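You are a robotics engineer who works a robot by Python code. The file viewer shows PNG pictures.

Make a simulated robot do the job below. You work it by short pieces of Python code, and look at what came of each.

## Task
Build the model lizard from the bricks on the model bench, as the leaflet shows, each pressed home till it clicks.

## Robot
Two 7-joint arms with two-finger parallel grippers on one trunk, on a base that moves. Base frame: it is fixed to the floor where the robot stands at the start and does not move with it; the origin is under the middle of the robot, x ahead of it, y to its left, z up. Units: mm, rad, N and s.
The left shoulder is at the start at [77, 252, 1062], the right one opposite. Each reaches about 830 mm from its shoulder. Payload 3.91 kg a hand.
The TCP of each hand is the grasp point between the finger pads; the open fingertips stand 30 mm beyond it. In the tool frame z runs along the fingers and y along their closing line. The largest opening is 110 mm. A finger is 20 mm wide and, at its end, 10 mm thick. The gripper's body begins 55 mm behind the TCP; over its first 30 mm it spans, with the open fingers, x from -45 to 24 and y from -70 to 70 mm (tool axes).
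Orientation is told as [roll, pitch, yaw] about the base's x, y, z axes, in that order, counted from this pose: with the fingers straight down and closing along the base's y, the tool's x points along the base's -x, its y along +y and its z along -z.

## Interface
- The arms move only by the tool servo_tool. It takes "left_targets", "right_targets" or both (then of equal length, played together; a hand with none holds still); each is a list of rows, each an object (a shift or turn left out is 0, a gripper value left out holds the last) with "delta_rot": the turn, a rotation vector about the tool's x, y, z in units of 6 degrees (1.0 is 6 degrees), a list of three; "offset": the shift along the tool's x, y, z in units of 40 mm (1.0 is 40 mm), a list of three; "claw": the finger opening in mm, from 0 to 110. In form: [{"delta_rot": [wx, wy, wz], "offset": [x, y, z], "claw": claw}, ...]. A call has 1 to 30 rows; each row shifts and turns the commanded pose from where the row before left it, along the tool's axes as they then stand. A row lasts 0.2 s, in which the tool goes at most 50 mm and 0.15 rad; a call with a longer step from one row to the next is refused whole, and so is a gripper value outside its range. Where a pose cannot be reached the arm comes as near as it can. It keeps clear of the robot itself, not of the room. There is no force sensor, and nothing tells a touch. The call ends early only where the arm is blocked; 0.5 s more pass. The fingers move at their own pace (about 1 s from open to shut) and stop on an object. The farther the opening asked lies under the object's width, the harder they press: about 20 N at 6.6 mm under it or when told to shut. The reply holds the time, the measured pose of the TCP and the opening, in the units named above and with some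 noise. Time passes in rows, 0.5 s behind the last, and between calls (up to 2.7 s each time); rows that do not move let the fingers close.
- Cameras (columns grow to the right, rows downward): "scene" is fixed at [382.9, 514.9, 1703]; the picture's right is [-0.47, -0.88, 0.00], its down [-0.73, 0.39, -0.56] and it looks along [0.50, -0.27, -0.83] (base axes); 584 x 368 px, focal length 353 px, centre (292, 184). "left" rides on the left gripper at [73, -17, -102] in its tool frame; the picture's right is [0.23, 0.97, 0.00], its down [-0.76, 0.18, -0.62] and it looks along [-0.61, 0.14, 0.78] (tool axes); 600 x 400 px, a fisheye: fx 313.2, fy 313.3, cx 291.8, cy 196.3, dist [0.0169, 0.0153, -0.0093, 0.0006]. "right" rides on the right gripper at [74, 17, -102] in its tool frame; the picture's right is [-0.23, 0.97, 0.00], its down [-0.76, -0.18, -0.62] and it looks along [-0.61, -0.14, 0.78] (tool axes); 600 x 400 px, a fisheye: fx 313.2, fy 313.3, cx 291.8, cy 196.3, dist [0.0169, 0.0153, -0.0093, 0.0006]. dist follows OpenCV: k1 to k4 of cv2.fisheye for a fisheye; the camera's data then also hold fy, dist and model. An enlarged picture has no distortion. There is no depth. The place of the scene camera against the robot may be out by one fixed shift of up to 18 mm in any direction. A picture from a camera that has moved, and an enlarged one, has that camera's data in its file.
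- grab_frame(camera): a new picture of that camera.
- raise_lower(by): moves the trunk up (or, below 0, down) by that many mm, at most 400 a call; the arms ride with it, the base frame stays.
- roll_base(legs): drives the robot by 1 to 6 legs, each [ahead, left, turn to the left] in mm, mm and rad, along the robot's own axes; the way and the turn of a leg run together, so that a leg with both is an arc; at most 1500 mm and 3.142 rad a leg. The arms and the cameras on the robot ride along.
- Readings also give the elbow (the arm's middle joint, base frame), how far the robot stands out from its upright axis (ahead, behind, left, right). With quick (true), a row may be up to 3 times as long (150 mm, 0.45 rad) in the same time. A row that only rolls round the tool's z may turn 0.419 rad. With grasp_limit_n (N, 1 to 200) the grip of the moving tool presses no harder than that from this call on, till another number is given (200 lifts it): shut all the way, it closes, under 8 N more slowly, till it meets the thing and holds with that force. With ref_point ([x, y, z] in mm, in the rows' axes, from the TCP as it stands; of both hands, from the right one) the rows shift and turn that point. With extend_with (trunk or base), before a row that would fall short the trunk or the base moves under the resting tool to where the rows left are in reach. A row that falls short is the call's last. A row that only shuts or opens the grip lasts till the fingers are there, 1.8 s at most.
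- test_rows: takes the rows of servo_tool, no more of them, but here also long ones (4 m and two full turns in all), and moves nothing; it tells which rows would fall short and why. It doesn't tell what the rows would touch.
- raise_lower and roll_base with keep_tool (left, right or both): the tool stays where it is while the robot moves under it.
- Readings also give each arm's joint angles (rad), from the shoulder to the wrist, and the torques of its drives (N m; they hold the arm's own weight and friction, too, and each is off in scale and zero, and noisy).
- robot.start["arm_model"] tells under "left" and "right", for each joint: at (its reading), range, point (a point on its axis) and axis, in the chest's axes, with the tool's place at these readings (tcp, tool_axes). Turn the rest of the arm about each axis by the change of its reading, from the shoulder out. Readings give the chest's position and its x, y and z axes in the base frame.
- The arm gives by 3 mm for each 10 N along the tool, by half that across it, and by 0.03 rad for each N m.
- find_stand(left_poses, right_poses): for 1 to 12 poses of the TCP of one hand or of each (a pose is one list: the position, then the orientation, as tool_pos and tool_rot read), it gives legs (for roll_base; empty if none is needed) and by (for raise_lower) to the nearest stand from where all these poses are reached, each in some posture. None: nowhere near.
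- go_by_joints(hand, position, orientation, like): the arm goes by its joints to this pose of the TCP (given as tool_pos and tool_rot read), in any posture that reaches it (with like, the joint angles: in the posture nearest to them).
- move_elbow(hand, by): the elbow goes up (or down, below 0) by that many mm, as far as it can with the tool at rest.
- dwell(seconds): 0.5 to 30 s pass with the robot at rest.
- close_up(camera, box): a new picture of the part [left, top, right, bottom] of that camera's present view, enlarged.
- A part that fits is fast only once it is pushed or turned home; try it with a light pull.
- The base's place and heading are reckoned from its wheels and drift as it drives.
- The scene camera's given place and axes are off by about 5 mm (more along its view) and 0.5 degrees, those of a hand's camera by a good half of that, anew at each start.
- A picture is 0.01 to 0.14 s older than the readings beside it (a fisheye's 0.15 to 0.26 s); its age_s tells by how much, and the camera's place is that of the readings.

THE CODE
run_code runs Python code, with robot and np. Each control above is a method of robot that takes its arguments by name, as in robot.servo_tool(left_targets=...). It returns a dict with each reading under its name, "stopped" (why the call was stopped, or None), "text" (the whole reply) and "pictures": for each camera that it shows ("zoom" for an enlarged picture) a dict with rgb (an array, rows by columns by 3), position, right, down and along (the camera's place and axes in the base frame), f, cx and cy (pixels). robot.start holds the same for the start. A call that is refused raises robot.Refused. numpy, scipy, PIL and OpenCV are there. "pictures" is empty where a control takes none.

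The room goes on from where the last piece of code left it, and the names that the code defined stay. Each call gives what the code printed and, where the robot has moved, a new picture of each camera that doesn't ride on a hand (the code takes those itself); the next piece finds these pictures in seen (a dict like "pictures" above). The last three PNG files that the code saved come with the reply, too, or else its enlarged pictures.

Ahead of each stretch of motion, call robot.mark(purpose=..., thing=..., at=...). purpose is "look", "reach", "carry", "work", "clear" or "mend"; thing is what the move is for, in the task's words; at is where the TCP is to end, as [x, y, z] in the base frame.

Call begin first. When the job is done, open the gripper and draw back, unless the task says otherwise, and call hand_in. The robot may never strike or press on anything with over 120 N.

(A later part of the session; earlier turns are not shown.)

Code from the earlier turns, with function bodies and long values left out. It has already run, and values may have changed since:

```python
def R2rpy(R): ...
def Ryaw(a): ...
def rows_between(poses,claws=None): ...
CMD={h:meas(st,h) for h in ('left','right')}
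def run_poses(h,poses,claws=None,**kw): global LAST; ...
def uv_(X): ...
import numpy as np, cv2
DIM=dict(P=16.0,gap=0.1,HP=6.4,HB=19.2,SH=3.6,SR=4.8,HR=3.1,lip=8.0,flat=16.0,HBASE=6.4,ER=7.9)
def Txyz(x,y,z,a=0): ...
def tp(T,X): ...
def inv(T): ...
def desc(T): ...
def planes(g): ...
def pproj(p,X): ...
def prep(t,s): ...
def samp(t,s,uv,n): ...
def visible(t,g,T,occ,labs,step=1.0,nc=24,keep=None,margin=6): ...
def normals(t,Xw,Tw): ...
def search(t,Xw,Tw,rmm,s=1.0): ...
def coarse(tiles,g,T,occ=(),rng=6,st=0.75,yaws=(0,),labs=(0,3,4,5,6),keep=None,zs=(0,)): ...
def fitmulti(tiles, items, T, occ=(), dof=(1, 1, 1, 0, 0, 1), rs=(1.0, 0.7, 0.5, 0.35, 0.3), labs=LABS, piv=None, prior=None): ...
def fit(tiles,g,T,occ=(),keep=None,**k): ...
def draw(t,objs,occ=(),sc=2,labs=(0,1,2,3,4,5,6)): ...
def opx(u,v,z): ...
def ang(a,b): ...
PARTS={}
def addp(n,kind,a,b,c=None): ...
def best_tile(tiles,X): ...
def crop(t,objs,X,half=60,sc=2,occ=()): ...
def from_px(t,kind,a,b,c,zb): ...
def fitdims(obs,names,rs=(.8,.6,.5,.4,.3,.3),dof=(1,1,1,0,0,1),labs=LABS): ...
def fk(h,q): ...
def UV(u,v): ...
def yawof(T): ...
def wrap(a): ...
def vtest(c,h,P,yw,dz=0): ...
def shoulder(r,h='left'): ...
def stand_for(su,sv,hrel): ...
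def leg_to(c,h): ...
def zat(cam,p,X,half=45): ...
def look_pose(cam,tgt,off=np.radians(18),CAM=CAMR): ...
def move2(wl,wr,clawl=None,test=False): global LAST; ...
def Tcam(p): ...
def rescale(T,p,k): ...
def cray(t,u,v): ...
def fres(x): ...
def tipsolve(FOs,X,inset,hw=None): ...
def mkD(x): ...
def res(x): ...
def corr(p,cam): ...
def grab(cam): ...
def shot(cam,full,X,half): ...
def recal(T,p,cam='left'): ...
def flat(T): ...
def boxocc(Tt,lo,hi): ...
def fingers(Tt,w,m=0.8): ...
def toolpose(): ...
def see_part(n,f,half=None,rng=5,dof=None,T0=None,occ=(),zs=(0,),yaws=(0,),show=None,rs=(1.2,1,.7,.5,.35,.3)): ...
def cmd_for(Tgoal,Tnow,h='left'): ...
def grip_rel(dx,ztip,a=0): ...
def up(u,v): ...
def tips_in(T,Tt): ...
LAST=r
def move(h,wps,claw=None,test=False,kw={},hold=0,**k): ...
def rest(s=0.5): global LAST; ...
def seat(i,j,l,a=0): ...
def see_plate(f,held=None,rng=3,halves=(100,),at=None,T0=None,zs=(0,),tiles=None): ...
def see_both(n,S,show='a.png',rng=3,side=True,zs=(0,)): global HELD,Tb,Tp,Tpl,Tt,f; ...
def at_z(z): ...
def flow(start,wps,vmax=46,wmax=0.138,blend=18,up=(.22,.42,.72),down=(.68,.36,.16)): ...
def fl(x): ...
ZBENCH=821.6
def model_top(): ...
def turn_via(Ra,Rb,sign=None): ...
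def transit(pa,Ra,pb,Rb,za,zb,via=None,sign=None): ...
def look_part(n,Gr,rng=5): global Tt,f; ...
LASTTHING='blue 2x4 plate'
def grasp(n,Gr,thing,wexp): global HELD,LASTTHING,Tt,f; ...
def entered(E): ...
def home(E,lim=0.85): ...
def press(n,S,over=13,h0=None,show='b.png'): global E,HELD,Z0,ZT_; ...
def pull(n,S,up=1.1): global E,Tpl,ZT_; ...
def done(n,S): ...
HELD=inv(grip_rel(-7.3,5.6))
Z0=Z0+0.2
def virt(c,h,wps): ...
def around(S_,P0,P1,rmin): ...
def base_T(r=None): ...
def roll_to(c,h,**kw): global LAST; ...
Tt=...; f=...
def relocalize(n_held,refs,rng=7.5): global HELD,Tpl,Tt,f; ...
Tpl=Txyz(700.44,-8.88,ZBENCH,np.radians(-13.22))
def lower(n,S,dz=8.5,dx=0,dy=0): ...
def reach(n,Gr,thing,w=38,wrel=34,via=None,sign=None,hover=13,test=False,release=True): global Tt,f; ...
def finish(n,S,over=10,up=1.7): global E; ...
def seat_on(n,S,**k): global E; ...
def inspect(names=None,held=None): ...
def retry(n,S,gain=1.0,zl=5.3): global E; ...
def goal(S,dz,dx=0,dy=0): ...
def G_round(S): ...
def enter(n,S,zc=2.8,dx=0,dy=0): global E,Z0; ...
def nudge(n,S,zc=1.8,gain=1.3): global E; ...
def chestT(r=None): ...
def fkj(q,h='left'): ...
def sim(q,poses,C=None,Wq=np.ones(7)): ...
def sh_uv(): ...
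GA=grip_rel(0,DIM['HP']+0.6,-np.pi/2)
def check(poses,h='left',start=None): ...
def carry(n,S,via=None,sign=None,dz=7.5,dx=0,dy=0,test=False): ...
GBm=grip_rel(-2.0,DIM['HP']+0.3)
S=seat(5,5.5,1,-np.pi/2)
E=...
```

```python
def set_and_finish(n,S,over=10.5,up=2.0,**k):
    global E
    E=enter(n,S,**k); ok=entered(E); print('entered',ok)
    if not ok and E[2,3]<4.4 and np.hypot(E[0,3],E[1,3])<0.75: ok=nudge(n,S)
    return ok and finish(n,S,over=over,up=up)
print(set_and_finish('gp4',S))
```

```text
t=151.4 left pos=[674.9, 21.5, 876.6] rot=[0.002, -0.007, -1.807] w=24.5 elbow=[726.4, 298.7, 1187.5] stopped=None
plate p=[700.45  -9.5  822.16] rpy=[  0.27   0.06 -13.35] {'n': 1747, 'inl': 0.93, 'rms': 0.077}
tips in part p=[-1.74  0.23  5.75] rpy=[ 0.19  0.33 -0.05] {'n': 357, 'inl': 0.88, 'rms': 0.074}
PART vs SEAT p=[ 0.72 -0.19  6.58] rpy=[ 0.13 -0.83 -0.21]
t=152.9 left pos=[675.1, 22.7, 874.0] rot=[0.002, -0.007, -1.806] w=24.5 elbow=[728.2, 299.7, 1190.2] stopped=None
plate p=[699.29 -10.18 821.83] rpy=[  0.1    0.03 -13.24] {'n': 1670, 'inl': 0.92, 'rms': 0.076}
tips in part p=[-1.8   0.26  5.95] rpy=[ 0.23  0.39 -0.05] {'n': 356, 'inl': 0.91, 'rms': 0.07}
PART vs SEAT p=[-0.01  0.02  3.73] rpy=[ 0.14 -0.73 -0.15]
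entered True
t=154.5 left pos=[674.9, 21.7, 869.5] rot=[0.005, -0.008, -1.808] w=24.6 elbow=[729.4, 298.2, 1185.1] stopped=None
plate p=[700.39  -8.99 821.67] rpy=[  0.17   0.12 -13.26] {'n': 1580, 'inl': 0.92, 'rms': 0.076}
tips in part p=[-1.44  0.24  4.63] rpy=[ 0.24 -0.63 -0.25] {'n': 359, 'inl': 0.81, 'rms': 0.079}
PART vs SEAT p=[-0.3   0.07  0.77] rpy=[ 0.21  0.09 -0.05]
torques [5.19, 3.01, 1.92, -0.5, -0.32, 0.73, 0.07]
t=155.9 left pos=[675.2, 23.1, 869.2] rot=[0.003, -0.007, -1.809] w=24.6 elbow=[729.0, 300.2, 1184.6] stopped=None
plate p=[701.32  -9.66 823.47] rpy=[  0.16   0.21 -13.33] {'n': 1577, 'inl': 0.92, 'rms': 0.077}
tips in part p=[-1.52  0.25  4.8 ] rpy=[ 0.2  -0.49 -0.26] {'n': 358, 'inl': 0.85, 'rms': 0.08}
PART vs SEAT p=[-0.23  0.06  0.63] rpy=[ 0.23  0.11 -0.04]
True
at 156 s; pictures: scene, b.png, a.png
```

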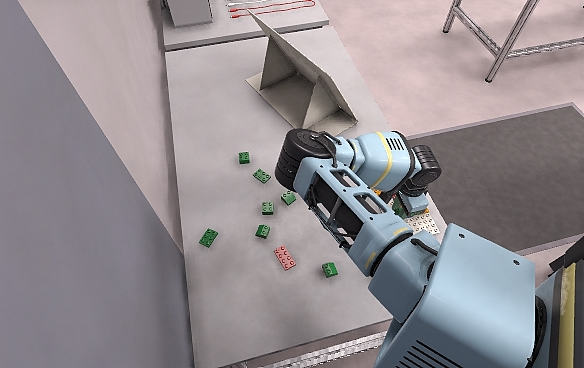

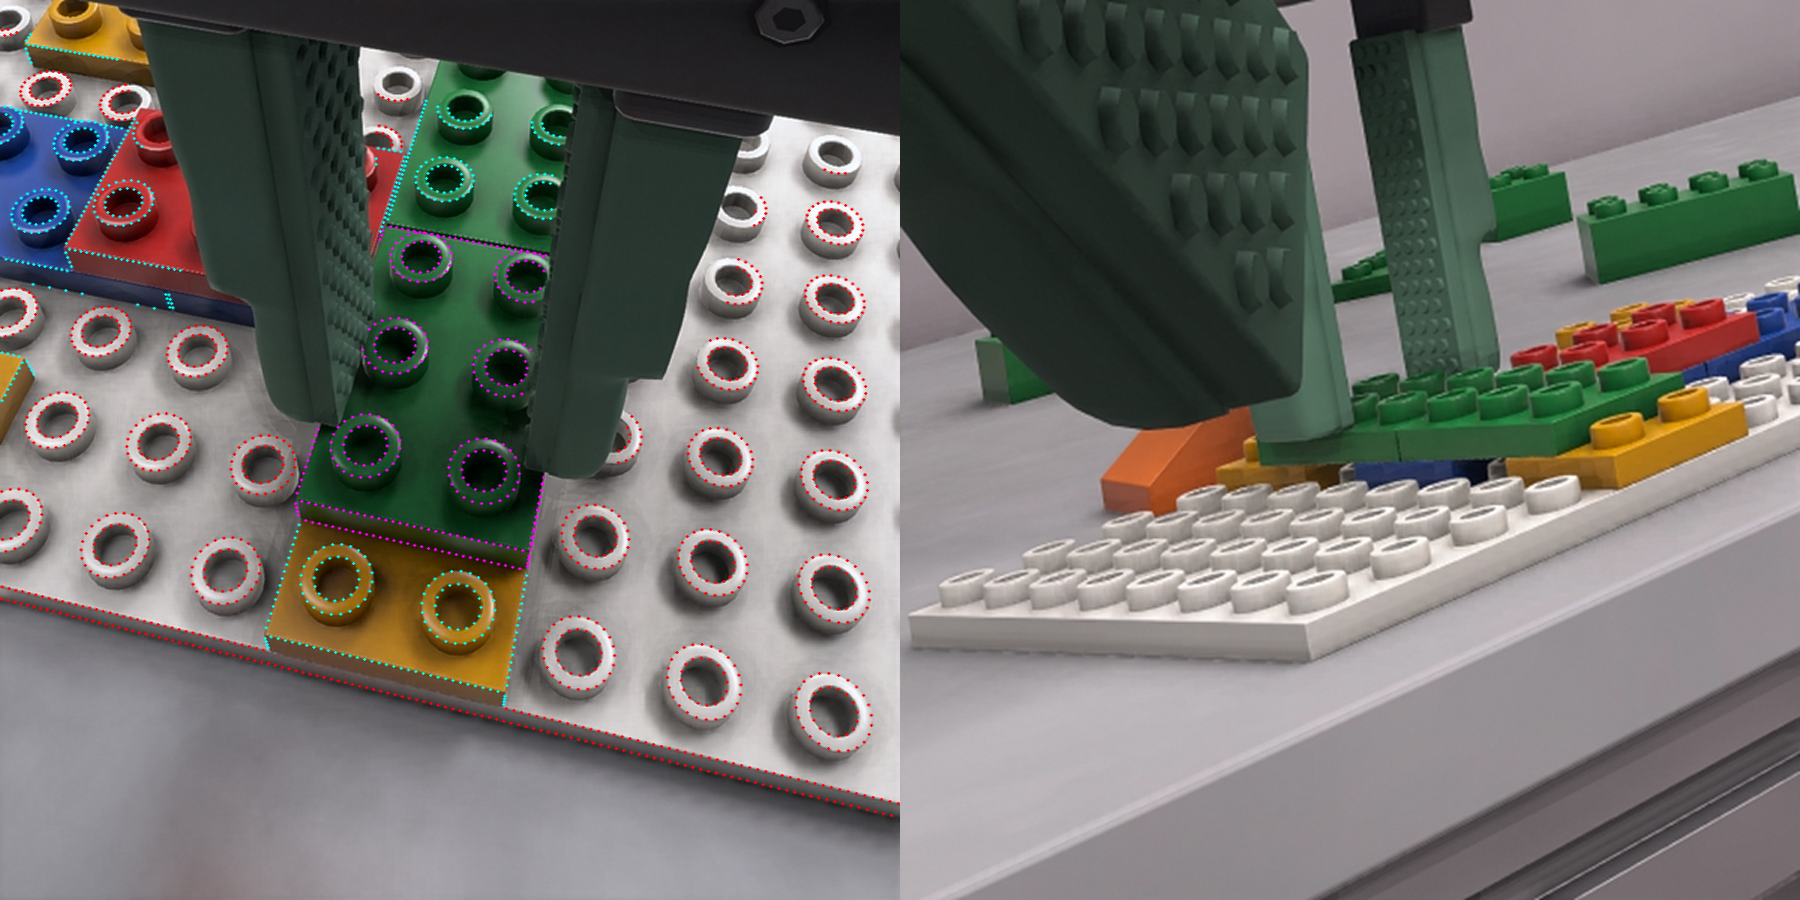

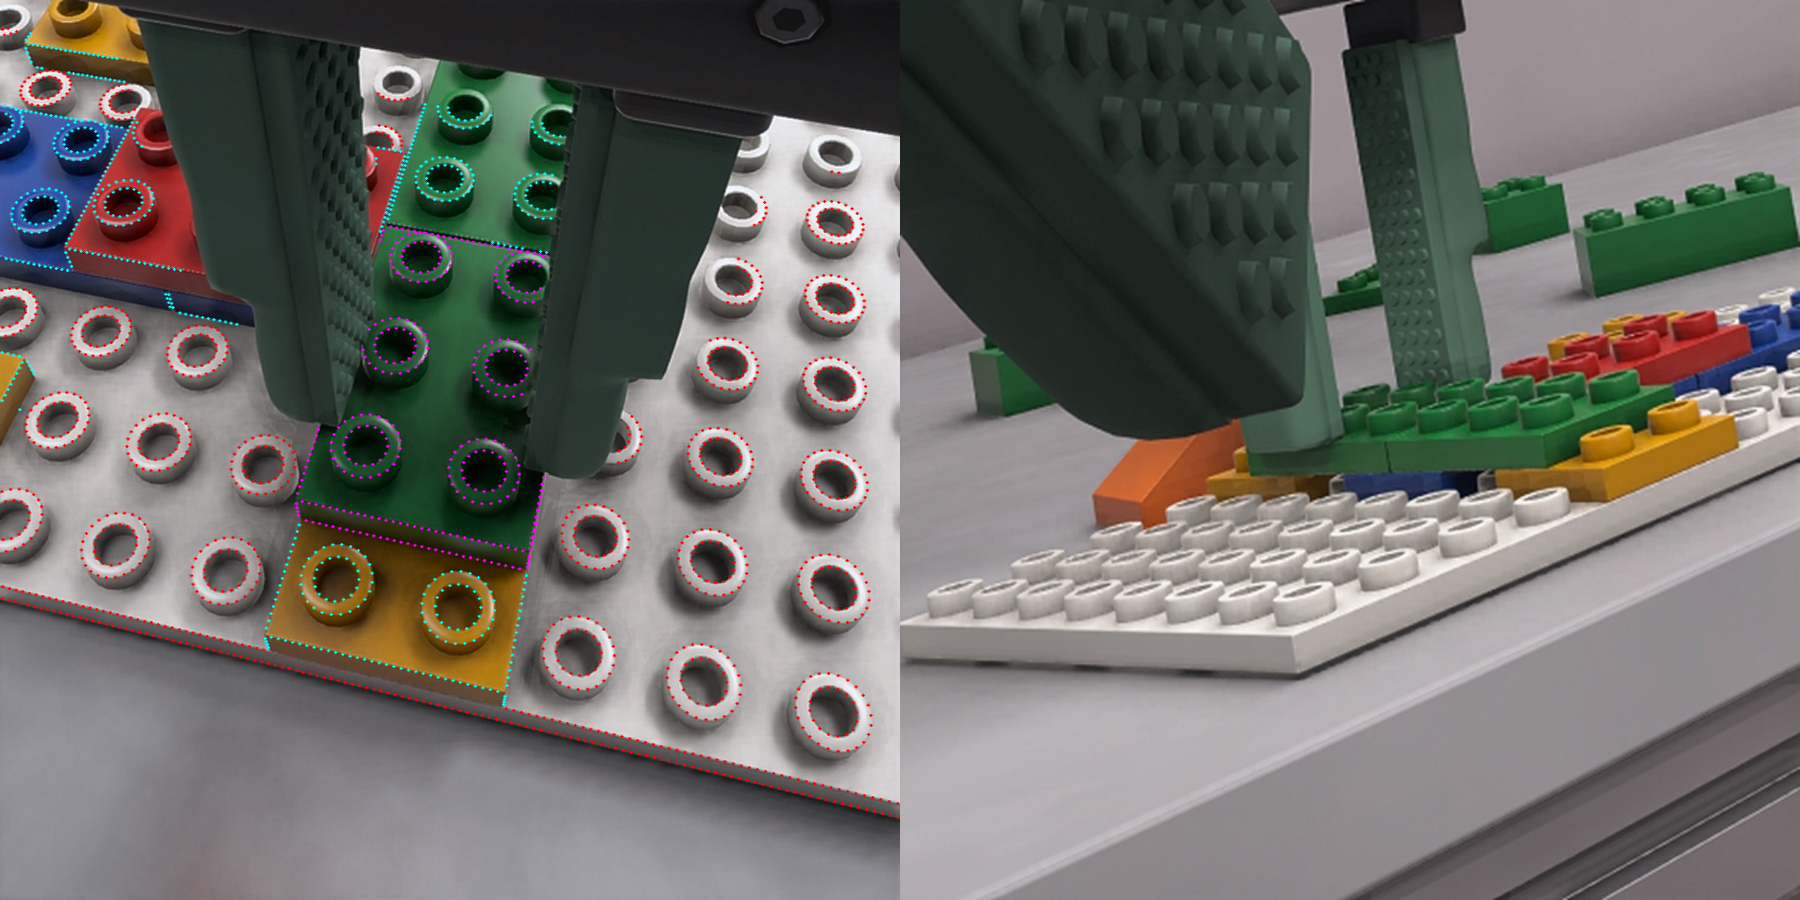

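```python
ok=reach('gp1',GA,'third green 2x3 plate',w=54,wrel=31)
S=seat(10,2.5,1,np.pi/2)
if ok and grasp('gp1',GA,'third green 2x3 plate',40.8):
    E=carry('gp1',S,dz=9.5,dy=-1.2)
```

```text
elbow v max 525.0 q end [ 1.33  1.4  -1.76  0.82  1.98 -1.07 -0.81]
t=156.9 left pos=[676.0, 22.8, 870.0] rot=[0.004, -0.007, -1.806] w=31.5 elbow=[729.0, 300.2, 1184.6] stopped=None
t=159.9 left pos=[985.9, 298.1, 871.7] rot=[0.002, -0.008, -1.194] w=54.4 elbow=[720.2, 373.9, 1200.3] stopped=None
elbow uv [211. 485.] q [1.36, 1.407, -1.792, 0.826, 1.995, -1.058, -0.819]
gp1 p=[985.37 298.75 821.62] rpy=[ 0.    0.   21.49] {'n': 456, 'inl': 0.87, 'rms': 0.093} moved [0.6 0.6 0. ]
tips in part p=[ 1.64  0.52 21.02] rpy=[  0.26  -0.4  -89.9 ]
t=161.9 left pos=[984.9, 297.2, 857.9] rot=[-0.005, 0.002, -1.194] w=40.8 elbow=[717.1, 363.9, 1194.2] stopped=None
tips in part p=[0.13 0.1  6.59] rpy=[ -0.21   0.16 -90.04] {'n': 386, 'inl': 0.8, 'rms': 0.087}
elbow v max 508.0 q end [ 1.53  1.   -1.73  1.53  1.44 -1.19  1.39]
t=165.1 left pos=[744.6, -43.4, 879.7] rot=[-0.002, -0.001, -0.237] w=40.8 elbow=[728.6, 243.7, 1185.1] stopped=None
q [1.511, 1.011, -1.705, 1.532, 1.431, -1.203, 1.382]
plate p=[700.98  -9.97 822.4 ] rpy=[ -0.05   0.03 -13.4 ] {'n': 1762, 'inl': 0.93, 'rms': 0.073}
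tips in part p=[ 0.3  -0.43  5.91] rpy=[  0.17   0.1  -89.97] {'n': 386, 'inl': 0.87, 'rms': 0.089}
PART vs SEAT p=[ 1.36 -2.27 10.13] rpy=[-0.2   0.13 -0.35]
at 166 s; pictures: scene, b.png, a.png
```

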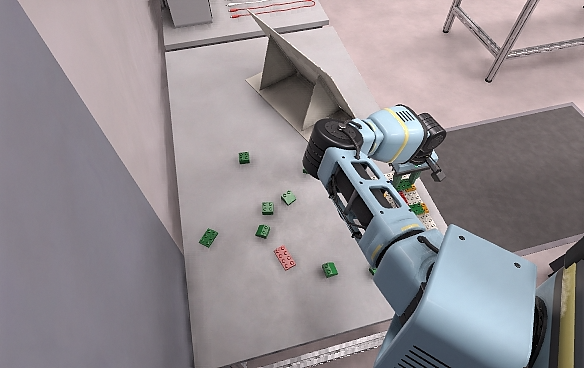

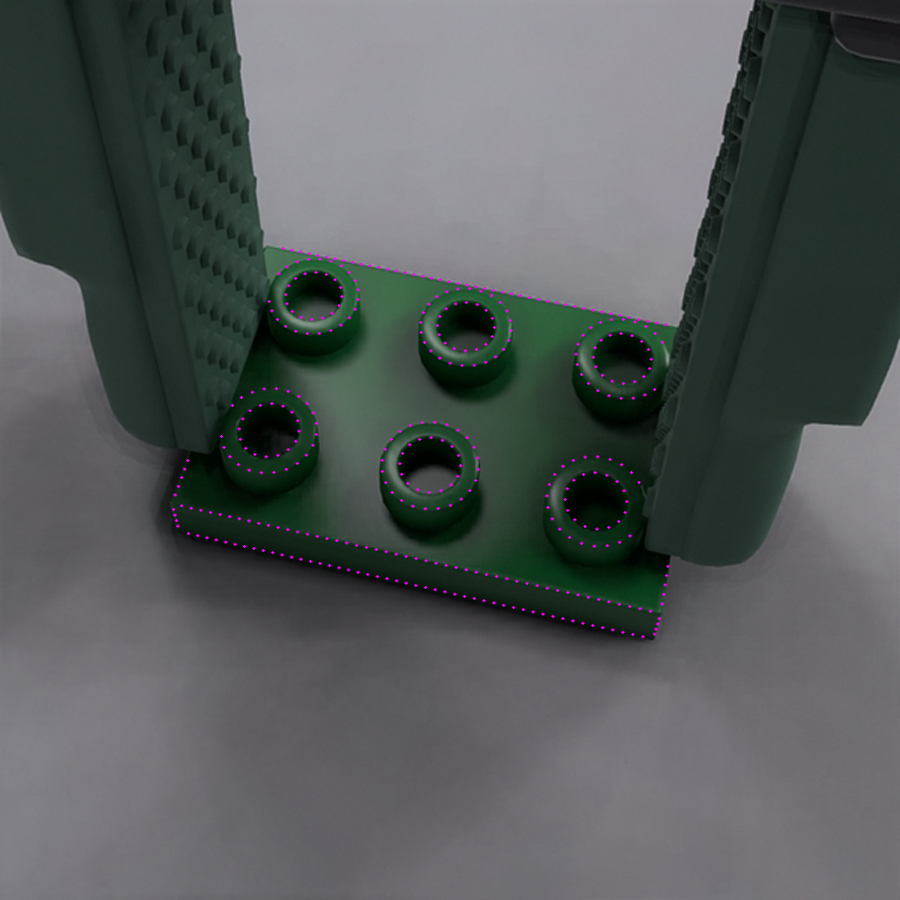

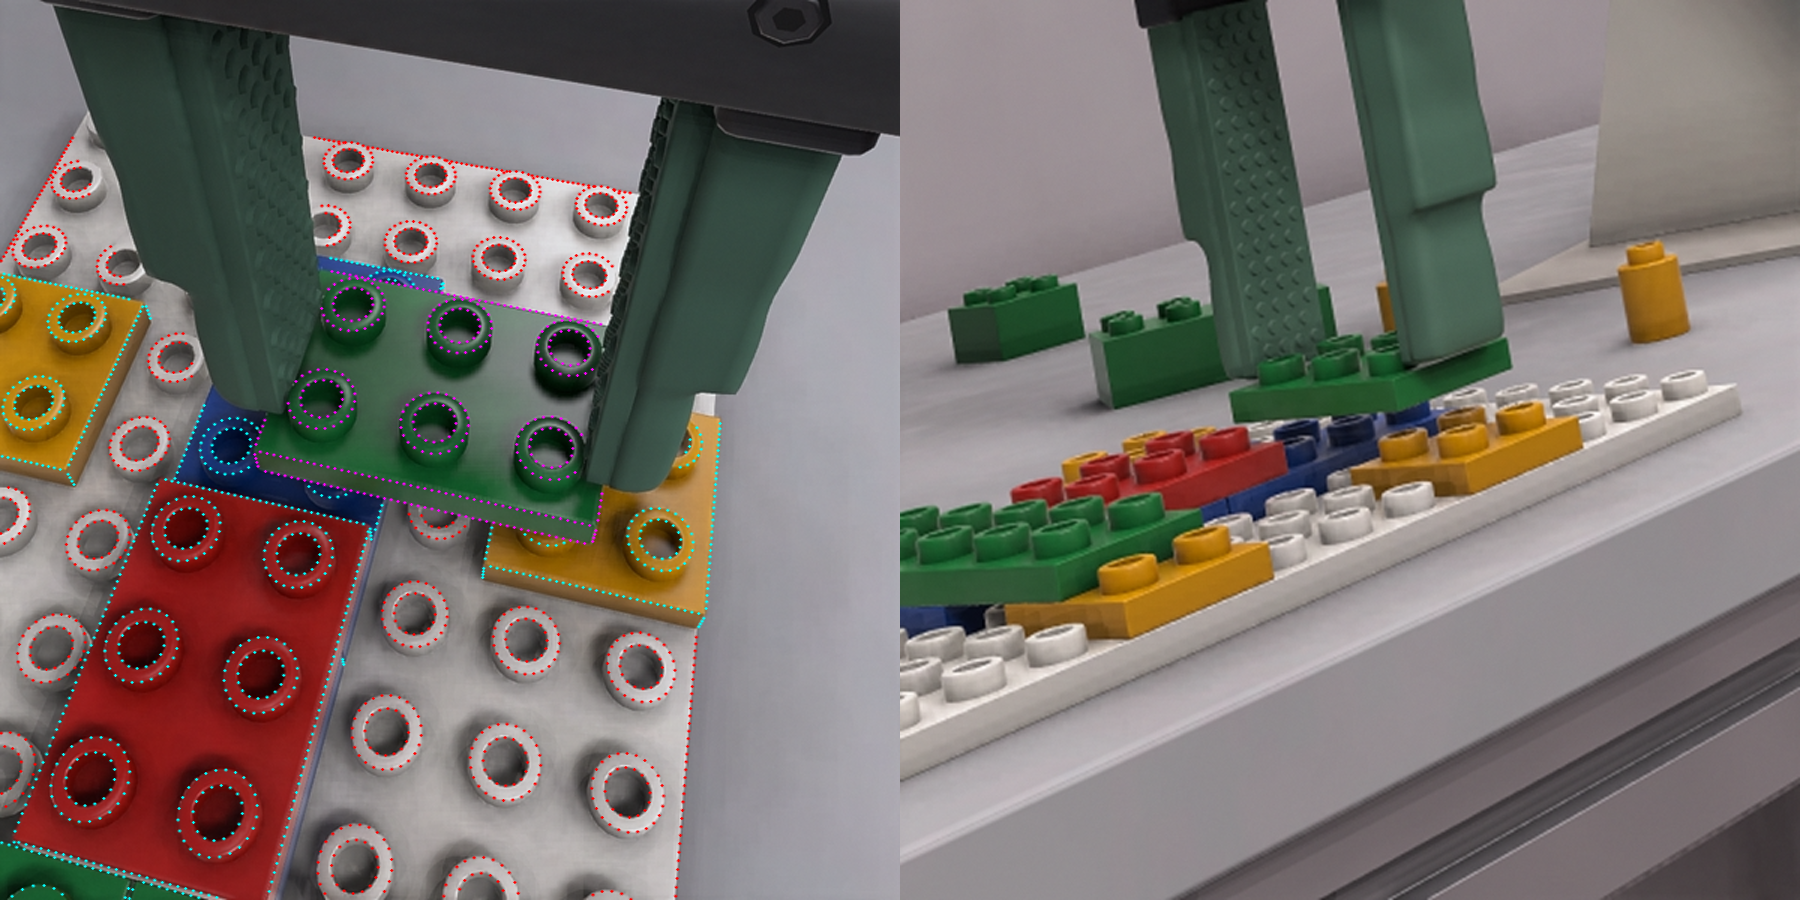

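```python
def enter(n,S,zc=2.8,dx=0,dy=0):
    global Z0,E
    if np.hypot(E[0,3]-dx,E[1,3]-dy)>0.9 and E[2,3]>6.6:
        p,R=goal(S,min(E[2,3]-0.8,7.4),dx,dy); robot.mark(purpose='carry',thing=LASTTHING,at=fl(p))
        run_poses('left',[(p,R)]); rest(); E=see_both(n,S,rng=2,show=None)
    z=max(E[2,3],5.2); pa,R=goal(S,min(z-.3,(z+6.4)/2),dx,dy); pb,_=goal(S,5.0,dx,dy); pc,_=goal(S,zc,dx,dy); Z0=pc[2]-zc
    robot.mark(purpose='work',thing=LASTTHING,at=fl(goal(S,0)[0]))
    run_poses('left',[(pa,R),(pb,R),(pc,R)]); rest(); return see_both(n,S,rng=1.5)
print(set_and_finish('gp1',S))
P=PARTS['gp2']['T'][:3,3]; Sp=tp(Tpl,seat(10,5.5,1)[:3,3]); p0=CMD['left'][0]
for yend in (76.6,):
    wp=[(np.r_[p0[:2],900],CMD['left'][1]),(np.r_[(p0[:2]+P[:2])/2,900],Ryaw(np.radians(56))),(np.r_[P[:2],900],Ryaw(np.radians(126))),(np.r_[P[:2],858],Ryaw(np.radians(126))),(np.r_[P[:2],900],Ryaw(np.radians(126))),(np.r_[Sp[:2],900],Ryaw(np.radians(yend))),(np.r_[Sp[:2],856],Ryaw(np.radians(yend)))]
    o=sim(LAST['left_joint angles'],wp); print(max(uv_(e)[1] for _,e in o),max(q[6] for q,_ in o),o[-1][0].round(2))
    print(robot.test_rows(left_targets=rows_between([CMD['left']]+wp))['text'])
```

```text
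t=166.2 left pos=[741.3, -45.5, 877.1] rot=[-0.003, -0.002, -0.229] w=40.8 elbow=[728.4, 240.4, 1186.1] stopped=None
plate p=[699.55  -8.91 821.71] rpy=[  0.06   0.22 -13.32] {'n': 1761, 'inl': 0.92, 'rms': 0.072}
tips in part p=[ 0.3  -0.48  5.8 ] rpy=[ 2.200e-01  7.000e-02 -8.992e+01] {'n': 386, 'inl': 0.84, 'rms': 0.088}
PART vs SEAT p=[-0.15 -0.21  7.51] rpy=[-0.17  0.2   0.09]
t=167.5 left pos=[741.2, -45.7, 872.4] rot=[-0.003, -0.002, -0.229] w=40.8 elbow=[725.8, 240.2, 1181.7] stopped=None
plate p=[699.93 -10.13 823.22] rpy=[ -0.03   0.11 -13.24] {'n': 1742, 'inl': 0.9, 'rms': 0.073}
tips in part p=[ 0.3  -0.52  5.74] rpy=[  0.13  -0.09 -90.  ] {'n': 386, 'inl': 0.85, 'rms': 0.094}
PART vs SEAT p=[-0.04  0.12  3.96] rpy=[-0.02  0.11  0.1 ]
entered True
t=169.1 left pos=[742.1, -44.2, 867.8] rot=[-0.001, -0.005, -0.226] w=41.0 elbow=[724.6, 239.6, 1179.4] stopped=None
plate p=[700.57  -9.27 822.27] rpy=[ -0.1    0.17 -13.22] {'n': 1695, 'inl': 0.92, 'rms': 0.074}
tips in part p=[ 0.22 -0.42  4.99] rpy=[  0.19  -0.35 -89.97] {'n': 386, 'inl': 0.85, 'rms': 0.087}
PART vs SEAT p=[-0.01 -0.04  0.47] rpy=[-0.04  0.07  0.18]
torques [7.15, 0.61, 2.6, 0.27, 0.17, 1.26, 0.2]
t=170.5 left pos=[742.3, -46.4, 871.1] rot=[-0.004, -0.003, -0.228] w=40.7 elbow=[727.0, 239.8, 1181.9] stopped=None
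plate p=[700.61 -10.17 825.63] rpy=[ -0.2    0.12 -13.23] {'n': 1697, 'inl': 0.91, 'rms': 0.072}
tips in part p=[ 0.25 -0.42  4.98] rpy=[  0.22  -0.29 -89.95] {'n': 386, 'inl': 0.85, 'rms': 0.086}
PART vs SEAT p=[-0.   -0.04  0.49] rpy=[0.04 0.11 0.14]
True
622.0 2.9821271311452877 [ 1.45  1.11 -1.71  1.59  1.4  -1.14  2.93]
every row is in reach
at 171 s; pictures: scene, b.png, a.png
```

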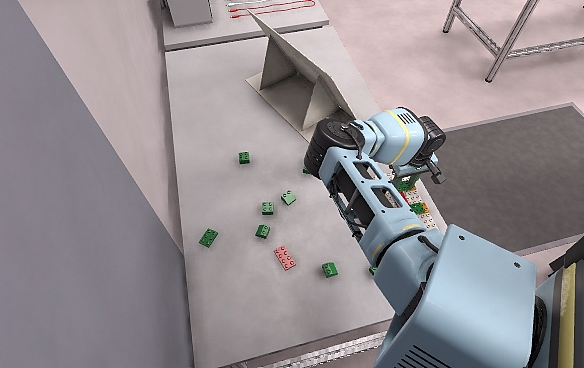

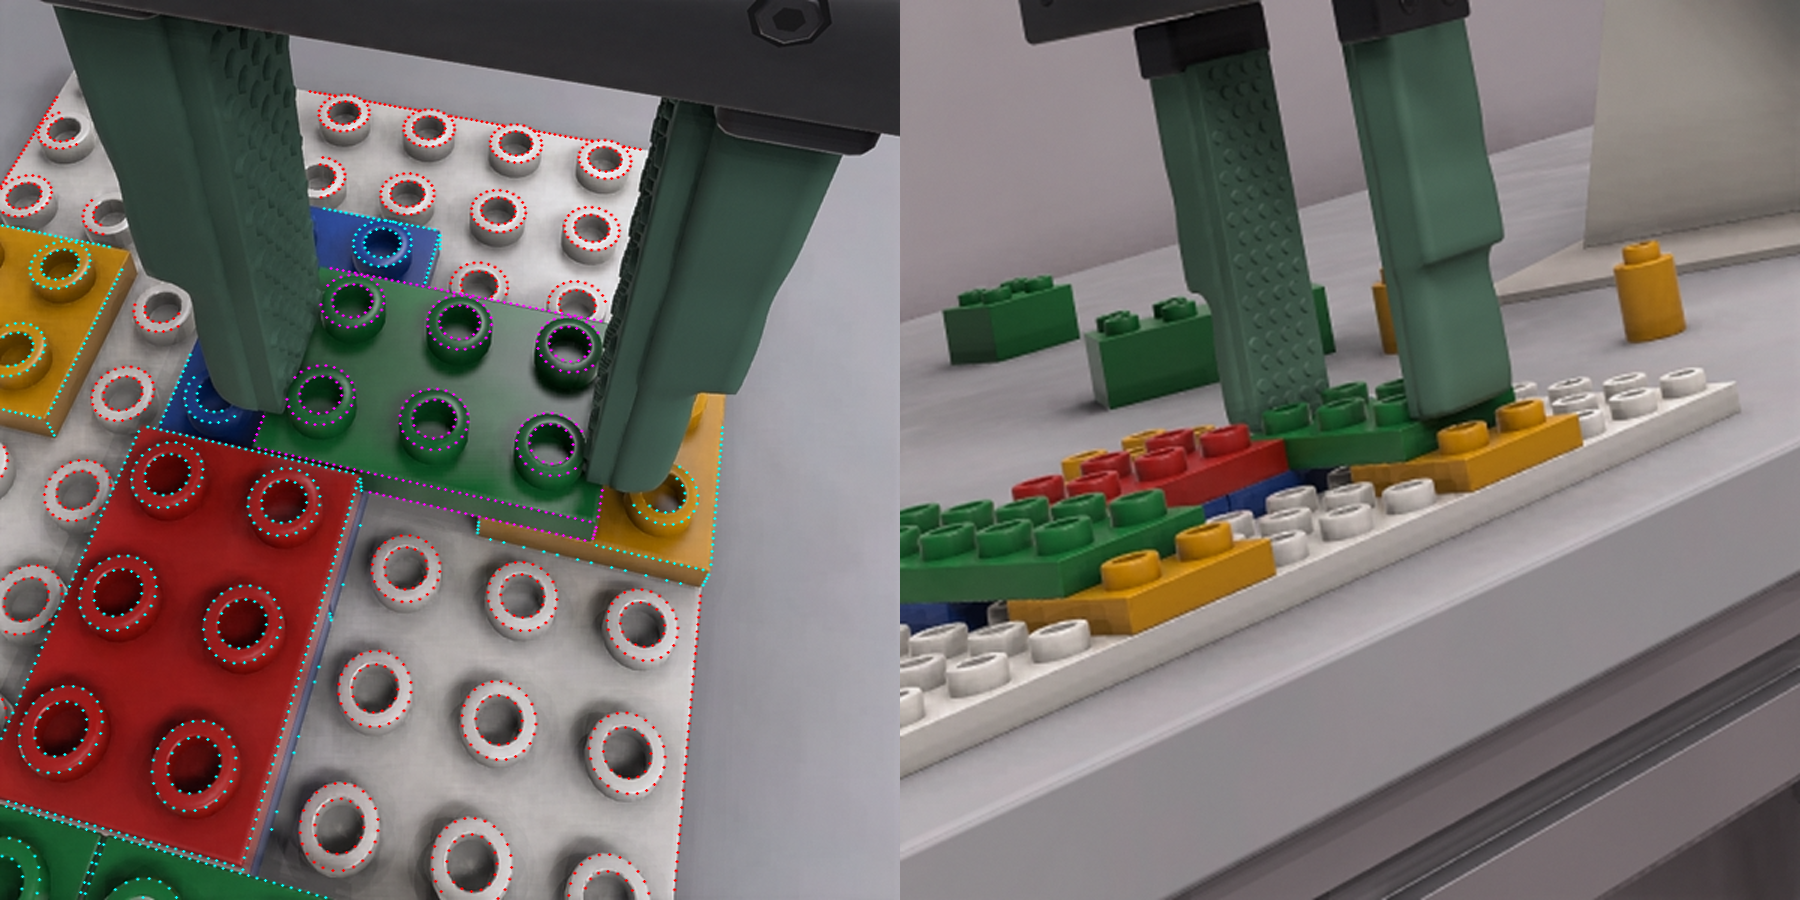

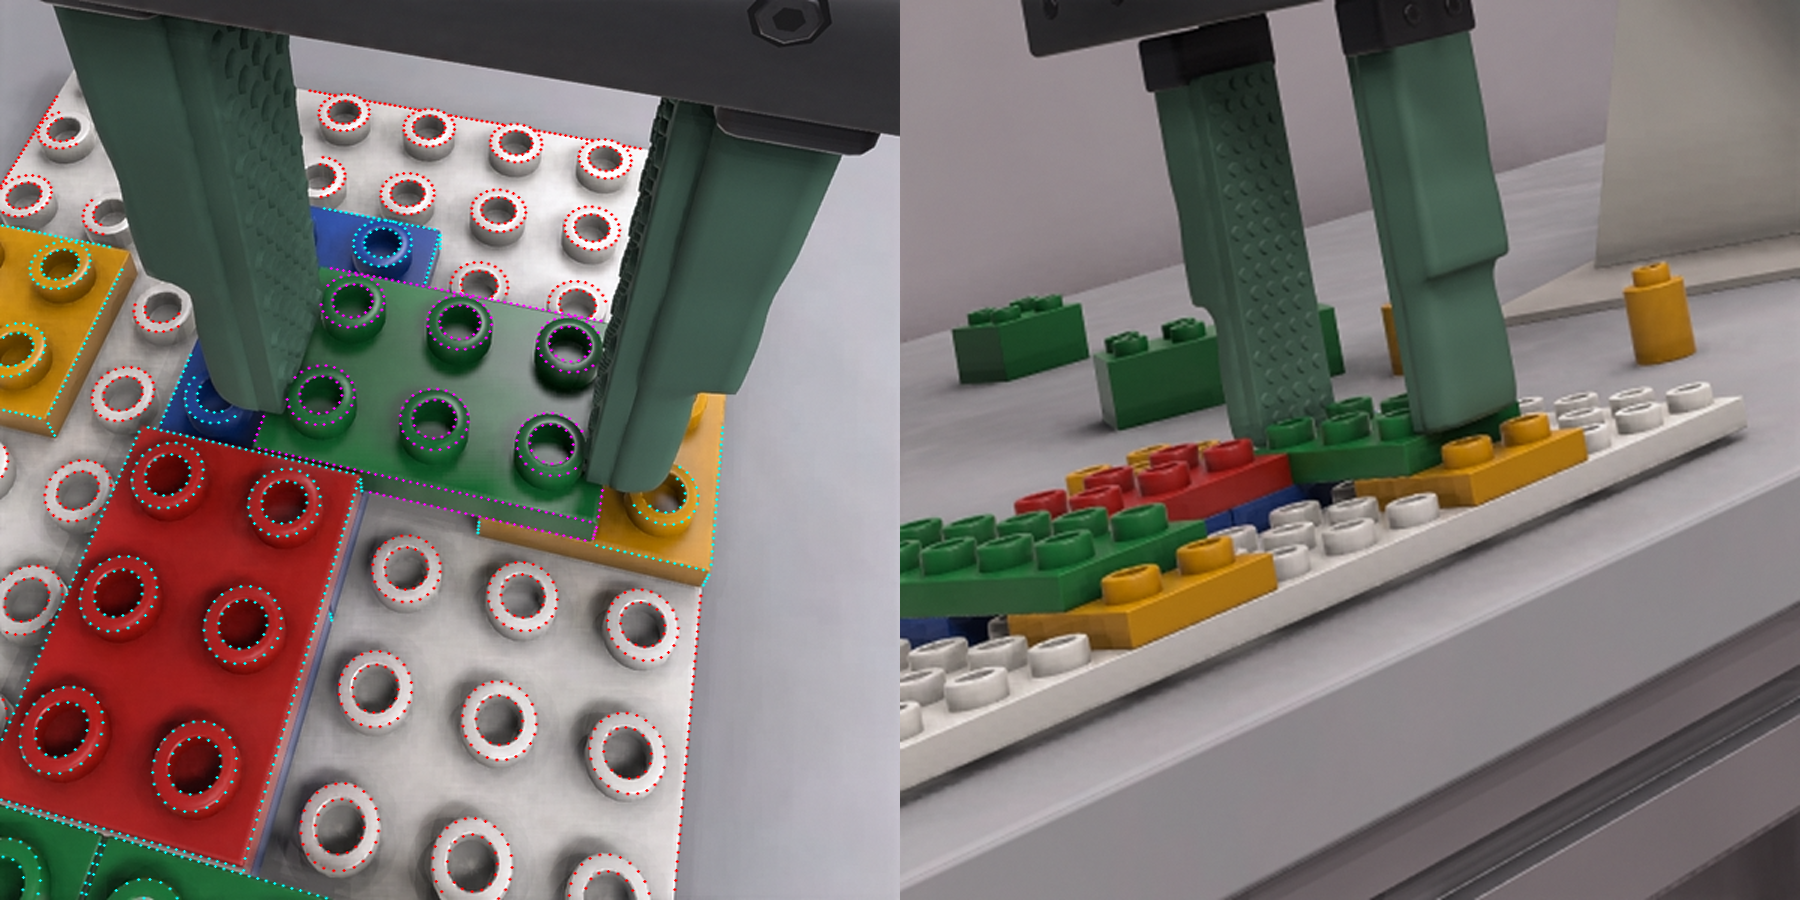

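```python
LIFT=0
def finish(n,S,over=10,up=1.7):
    global E,LIFT
    E=press(n,S,over=over); z0=Tb[2,3]; r0=LAST['left_tool_pos'][2]
    if not home(E): return False
    E=pull(n,S,up); LIFT=0.5*(Tb[2,3]-z0+LAST['left_tool_pos'][2]-r0); print('lift',round(LIFT,1))
    if home(E): done(n,S); return True
    return False
def reach(n,Gr,thing,w=38,wrel=34,via=None,sign=None,hover=13,test=False,release=True,zmin=0):
    global f,Tt,LIFT
    start=CMD['left']; down=LIFT-1.0 if (release and LIFT>1.7) else 0
    if down: start=at_z(start[0][2]-down)
    T=PARTS[n]['T'].copy(); T[2,3]=ZBENCH; Tg=T@Gr; pb=Tg[:3,3]+[0,0,hover]; Rb=Tg[:3,:3]
    za=max(model_top()+30+20,start[0][2]+28,ZBENCH+24+30+22,zmin); zb=max(ZBENCH+24+30+22,pb[2]+18,zmin)
    path=flow(start,transit(start[0],start[1],pb,Rb,za,zb,via,sign)); check(path)
    if test: print('ok',len(path)); return
    if release:
        robot.mark(purpose='clear',thing=LASTTHING,at=fl(start[0])); run_poses('left',[start]*(2 if down else 1),[None,wrel] if down else [wrel]); LIFT=0
    robot.mark(purpose='reach',thing=thing,at=fl(Tg[:3,3]))
    r=run_poses('left',path,[None]*3+[w]*(len(path)-3)); print('elbow uv',uv_(r['left_elbow']),'q',r['left_joint angles']); rest()
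    return look_part(n,Gr,rng=6)
LIFT=3.2
PARTS['gp2']['T']=PARTS['gp2']['T']@Txyz(0,0,0,np.pi); print(desc(PARTS['gp2']['T']))
GBp=grip_rel(2.0,DIM['HP']+0.3)
ok=reach('gp2',GBp,'fourth green 2x3 plate',w=38,wrel=48,sign=1)
```

```text
p=[866.34 515.8  821.5 ] rpy=[  0.     0.   125.94]
elbow v max 621.0 q end [ 1.59  1.99 -2.15  1.27  1.94 -0.89  2.38]
t=171.7 left pos=[742.5, -45.5, 869.3] rot=[-0.004, -0.005, -0.228] w=47.7 elbow=[727.8, 242.1, 1179.1] stopped=None
t=176.6 left pos=[866.5, 518.7, 869.2] rot=[0.0, 0.006, 2.198] w=37.8 elbow=[622.3, 531.9, 1246.6] stopped=None
elbow uv [ 78. 615.] q [1.581, 1.99, -2.15, 1.264, 1.958, -0.88, 2.363]
gp2 p=[868.32 515.96 821.62] rpy=[  0.     0.   125.76] {'n': 492, 'inl': 0.97, 'rms': 0.059} moved [2.  0.2 0. ]
tips in part p=[ 3.78 -1.31 19.1 ] rpy=[-0.01  0.39 -0.08]
at 177 s; pictures: scene, a.png
```

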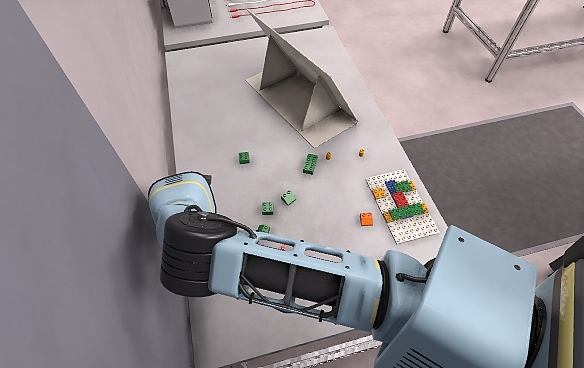

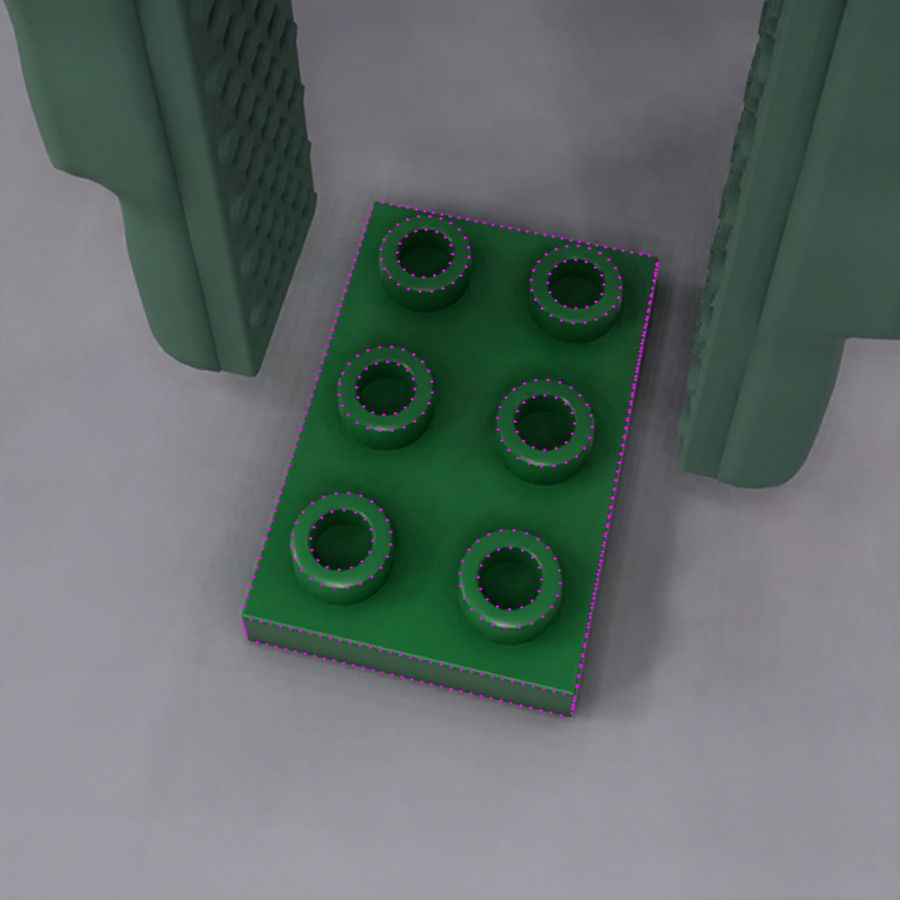

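```python
S=seat(10,5.5,1,np.pi/2)
if grasp('gp2',GBp,'fourth green 2x3 plate',24.6):
    E=carry('gp2',S,dz=9.5,dx=1.2,dy=-1.2)
```

```text
t=178.5 left pos=[867.0, 516.3, 857.6] rot=[0.003, -0.002, 2.194] w=24.3 elbow=[627.7, 528.5, 1241.1] stopped=None
tips in part p=[1.94 0.17 6.27] rpy=[ 0.57 -0.06 -0.09] {'n': 366, 'inl': 0.98, 'rms': 0.056}
elbow v max 621.0 q end [ 1.46  1.14 -1.66  1.64  1.4  -1.2   2.94]
t=182.2 left pos=[754.3, 4.2, 879.2] rot=[-0.006, 0.001, 1.344] w=24.3 elbow=[731.0, 290.2, 1189.5] stopped=None
q [1.468, 1.147, -1.681, 1.641, 1.398, -1.185, 2.941]
plate p=[700.4  -11.6  821.69] rpy=[ -0.02  -0.09 -13.22] {'n': 1825, 'inl': 0.92, 'rms': 0.073}
tips in part p=[2.07 0.22 6.06] rpy=[ 0.57 -0.21 -0.15] {'n': 365, 'inl': 0.94, 'rms': 0.062}
PART vs SEAT p=[ 1.88 -0.89  8.45] rpy=[-0.78  0.34  0.41]
at 183 s; pictures: scene, b.png, a.png
```

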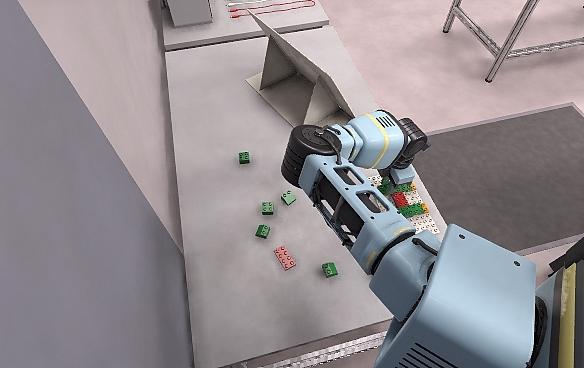

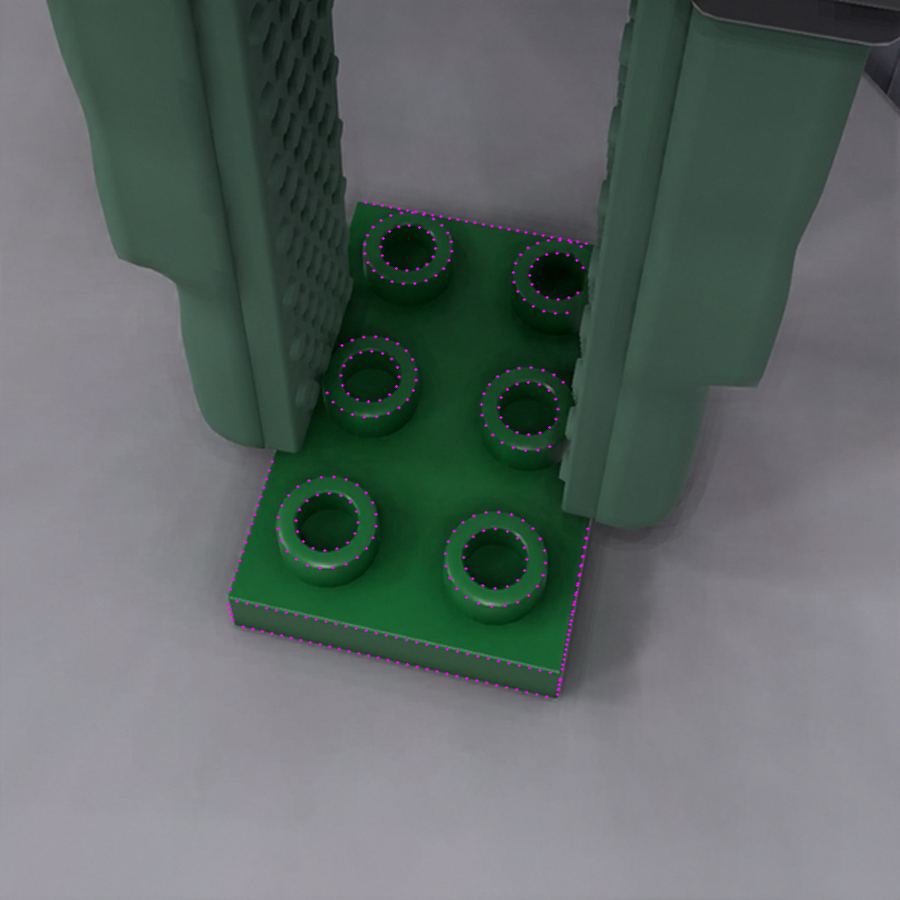

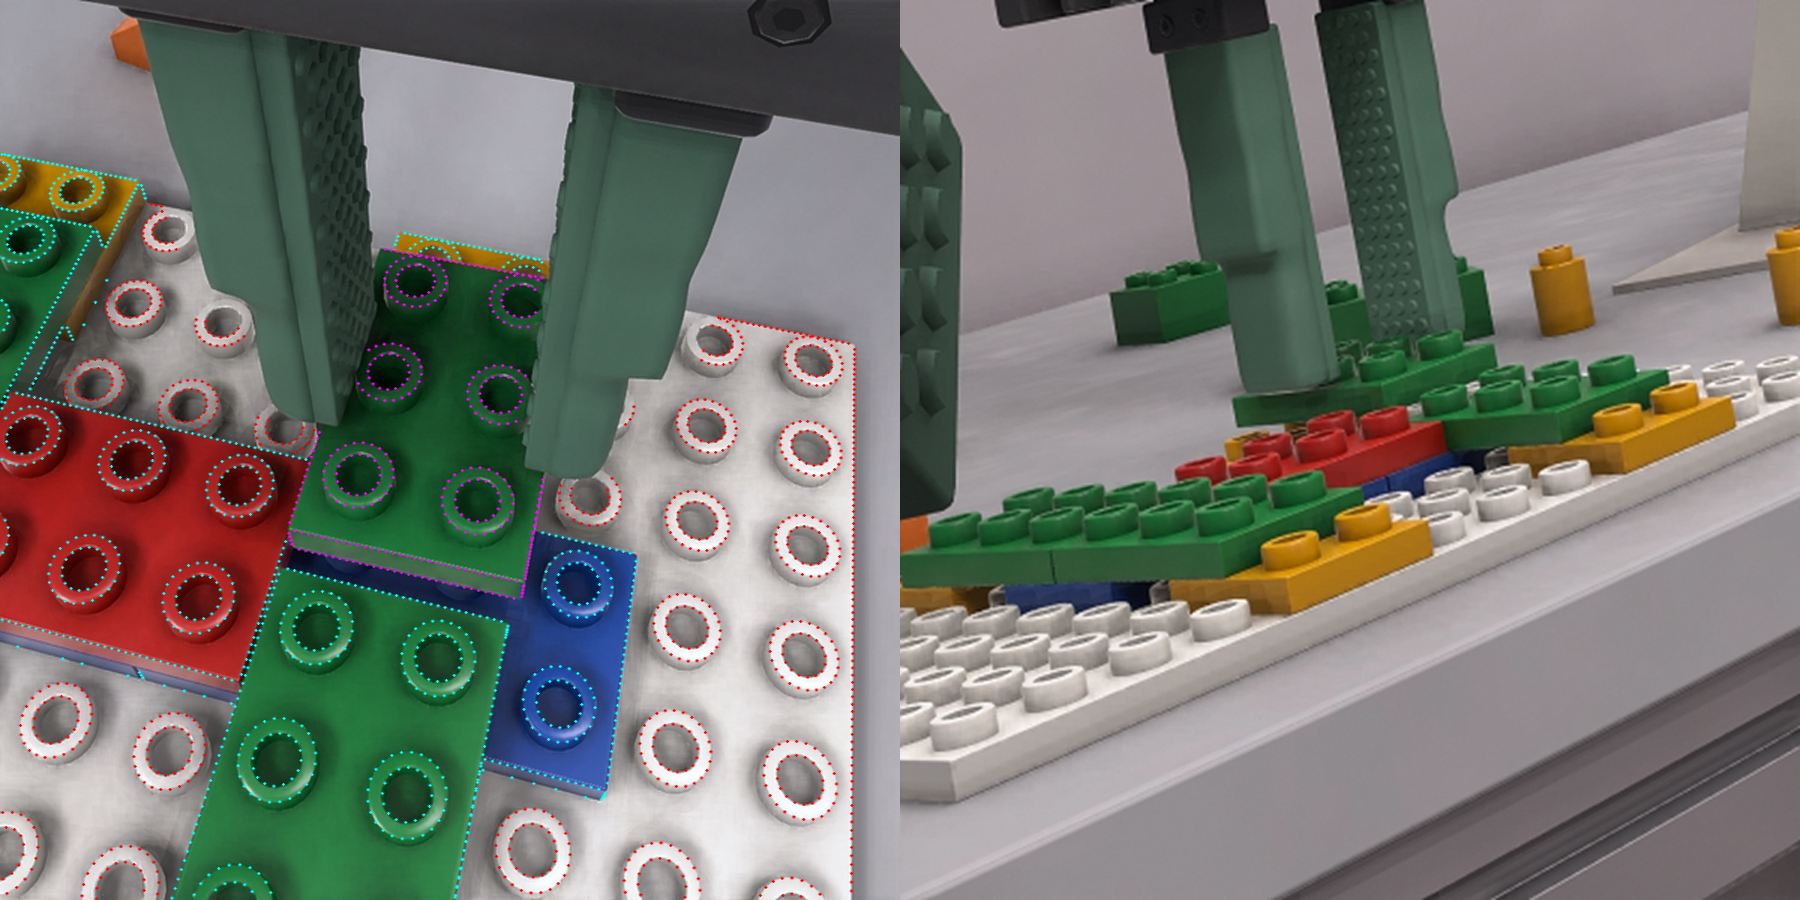

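```python
print(set_and_finish('gp2',S,up=1.6))
```

```text
t=183.1 left pos=[753.6, 3.0, 878.0] rot=[0.002, -0.001, 1.336] w=24.3 elbow=[730.4, 288.1, 1188.8] stopped=None
plate p=[700.31 -11.27 822.21] rpy=[ -0.06  -0.07 -13.22] {'n': 1900, 'inl': 0.93, 'rms': 0.073}
tips in part p=[2.07 0.25 6.07] rpy=[ 0.69 -0.18 -0.13] {'n': 364, 'inl': 0.96, 'rms': 0.063}
PART vs SEAT p=[ 0.01 -0.16  7.51] rpy=[-0.43  0.19 -0.12]
t=184.5 left pos=[753.7, 1.9, 873.1] rot=[0.002, -0.003, 1.337] w=24.5 elbow=[729.2, 284.8, 1185.0] stopped=None
plate p=[701.39 -10.8  821.75] rpy=[ -0.14  -0.14 -13.28] {'n': 1849, 'inl': 0.94, 'rms': 0.073}
tips in part p=[2.07 0.26 6.06] rpy=[ 0.67 -0.44 -0.06] {'n': 364, 'inl': 0.88, 'rms': 0.067}
PART vs SEAT p=[-0.05 -0.05  3.79] rpy=[-0.43  0.41 -0.04]
entered True
t=186.0 left pos=[753.9, 1.8, 869.0] rot=[0.0, -0.001, 1.337] w=24.6 elbow=[728.1, 279.8, 1182.3] stopped=None
plate p=[699.83 -10.6  822.62] rpy=[ -0.02  -0.06 -13.31] {'n': 1820, 'inl': 0.94, 'rms': 0.073}
tips in part p=[1.9  0.25 4.92] rpy=[ 0.21 -0.   -0.07] {'n': 369, 'inl': 0.88, 'rms': 0.064}
PART vs SEAT p=[-0.15 -0.07  0.55] rpy=[-0.01  0.1  -0.03]
torques [8.1, 2.89, 3.34, -0.98, -0.39, 0.98, 0.08]
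t=187.4 left pos=[754.7, 1.3, 869.8] rot=[-0.002, 0.002, 1.335] w=24.4 elbow=[729.6, 287.2, 1183.7] stopped=None
plate p=[702.73 -10.75 823.54] rpy=[ -0.04  -0.27 -13.34] {'n': 1820, 'inl': 0.94, 'rms': 0.073}
tips in part p=[1.9  0.23 4.84] rpy=[ 0.27  0.09 -0.04] {'n': 365, 'inl': 0.88, 'rms': 0.065}
PART vs SEAT p=[-0.13 -0.05  0.64] rpy=[-0.05  0.01 -0.06]
lift 1.0
True
at 188 s; pictures: scene, b.png, a.png
```

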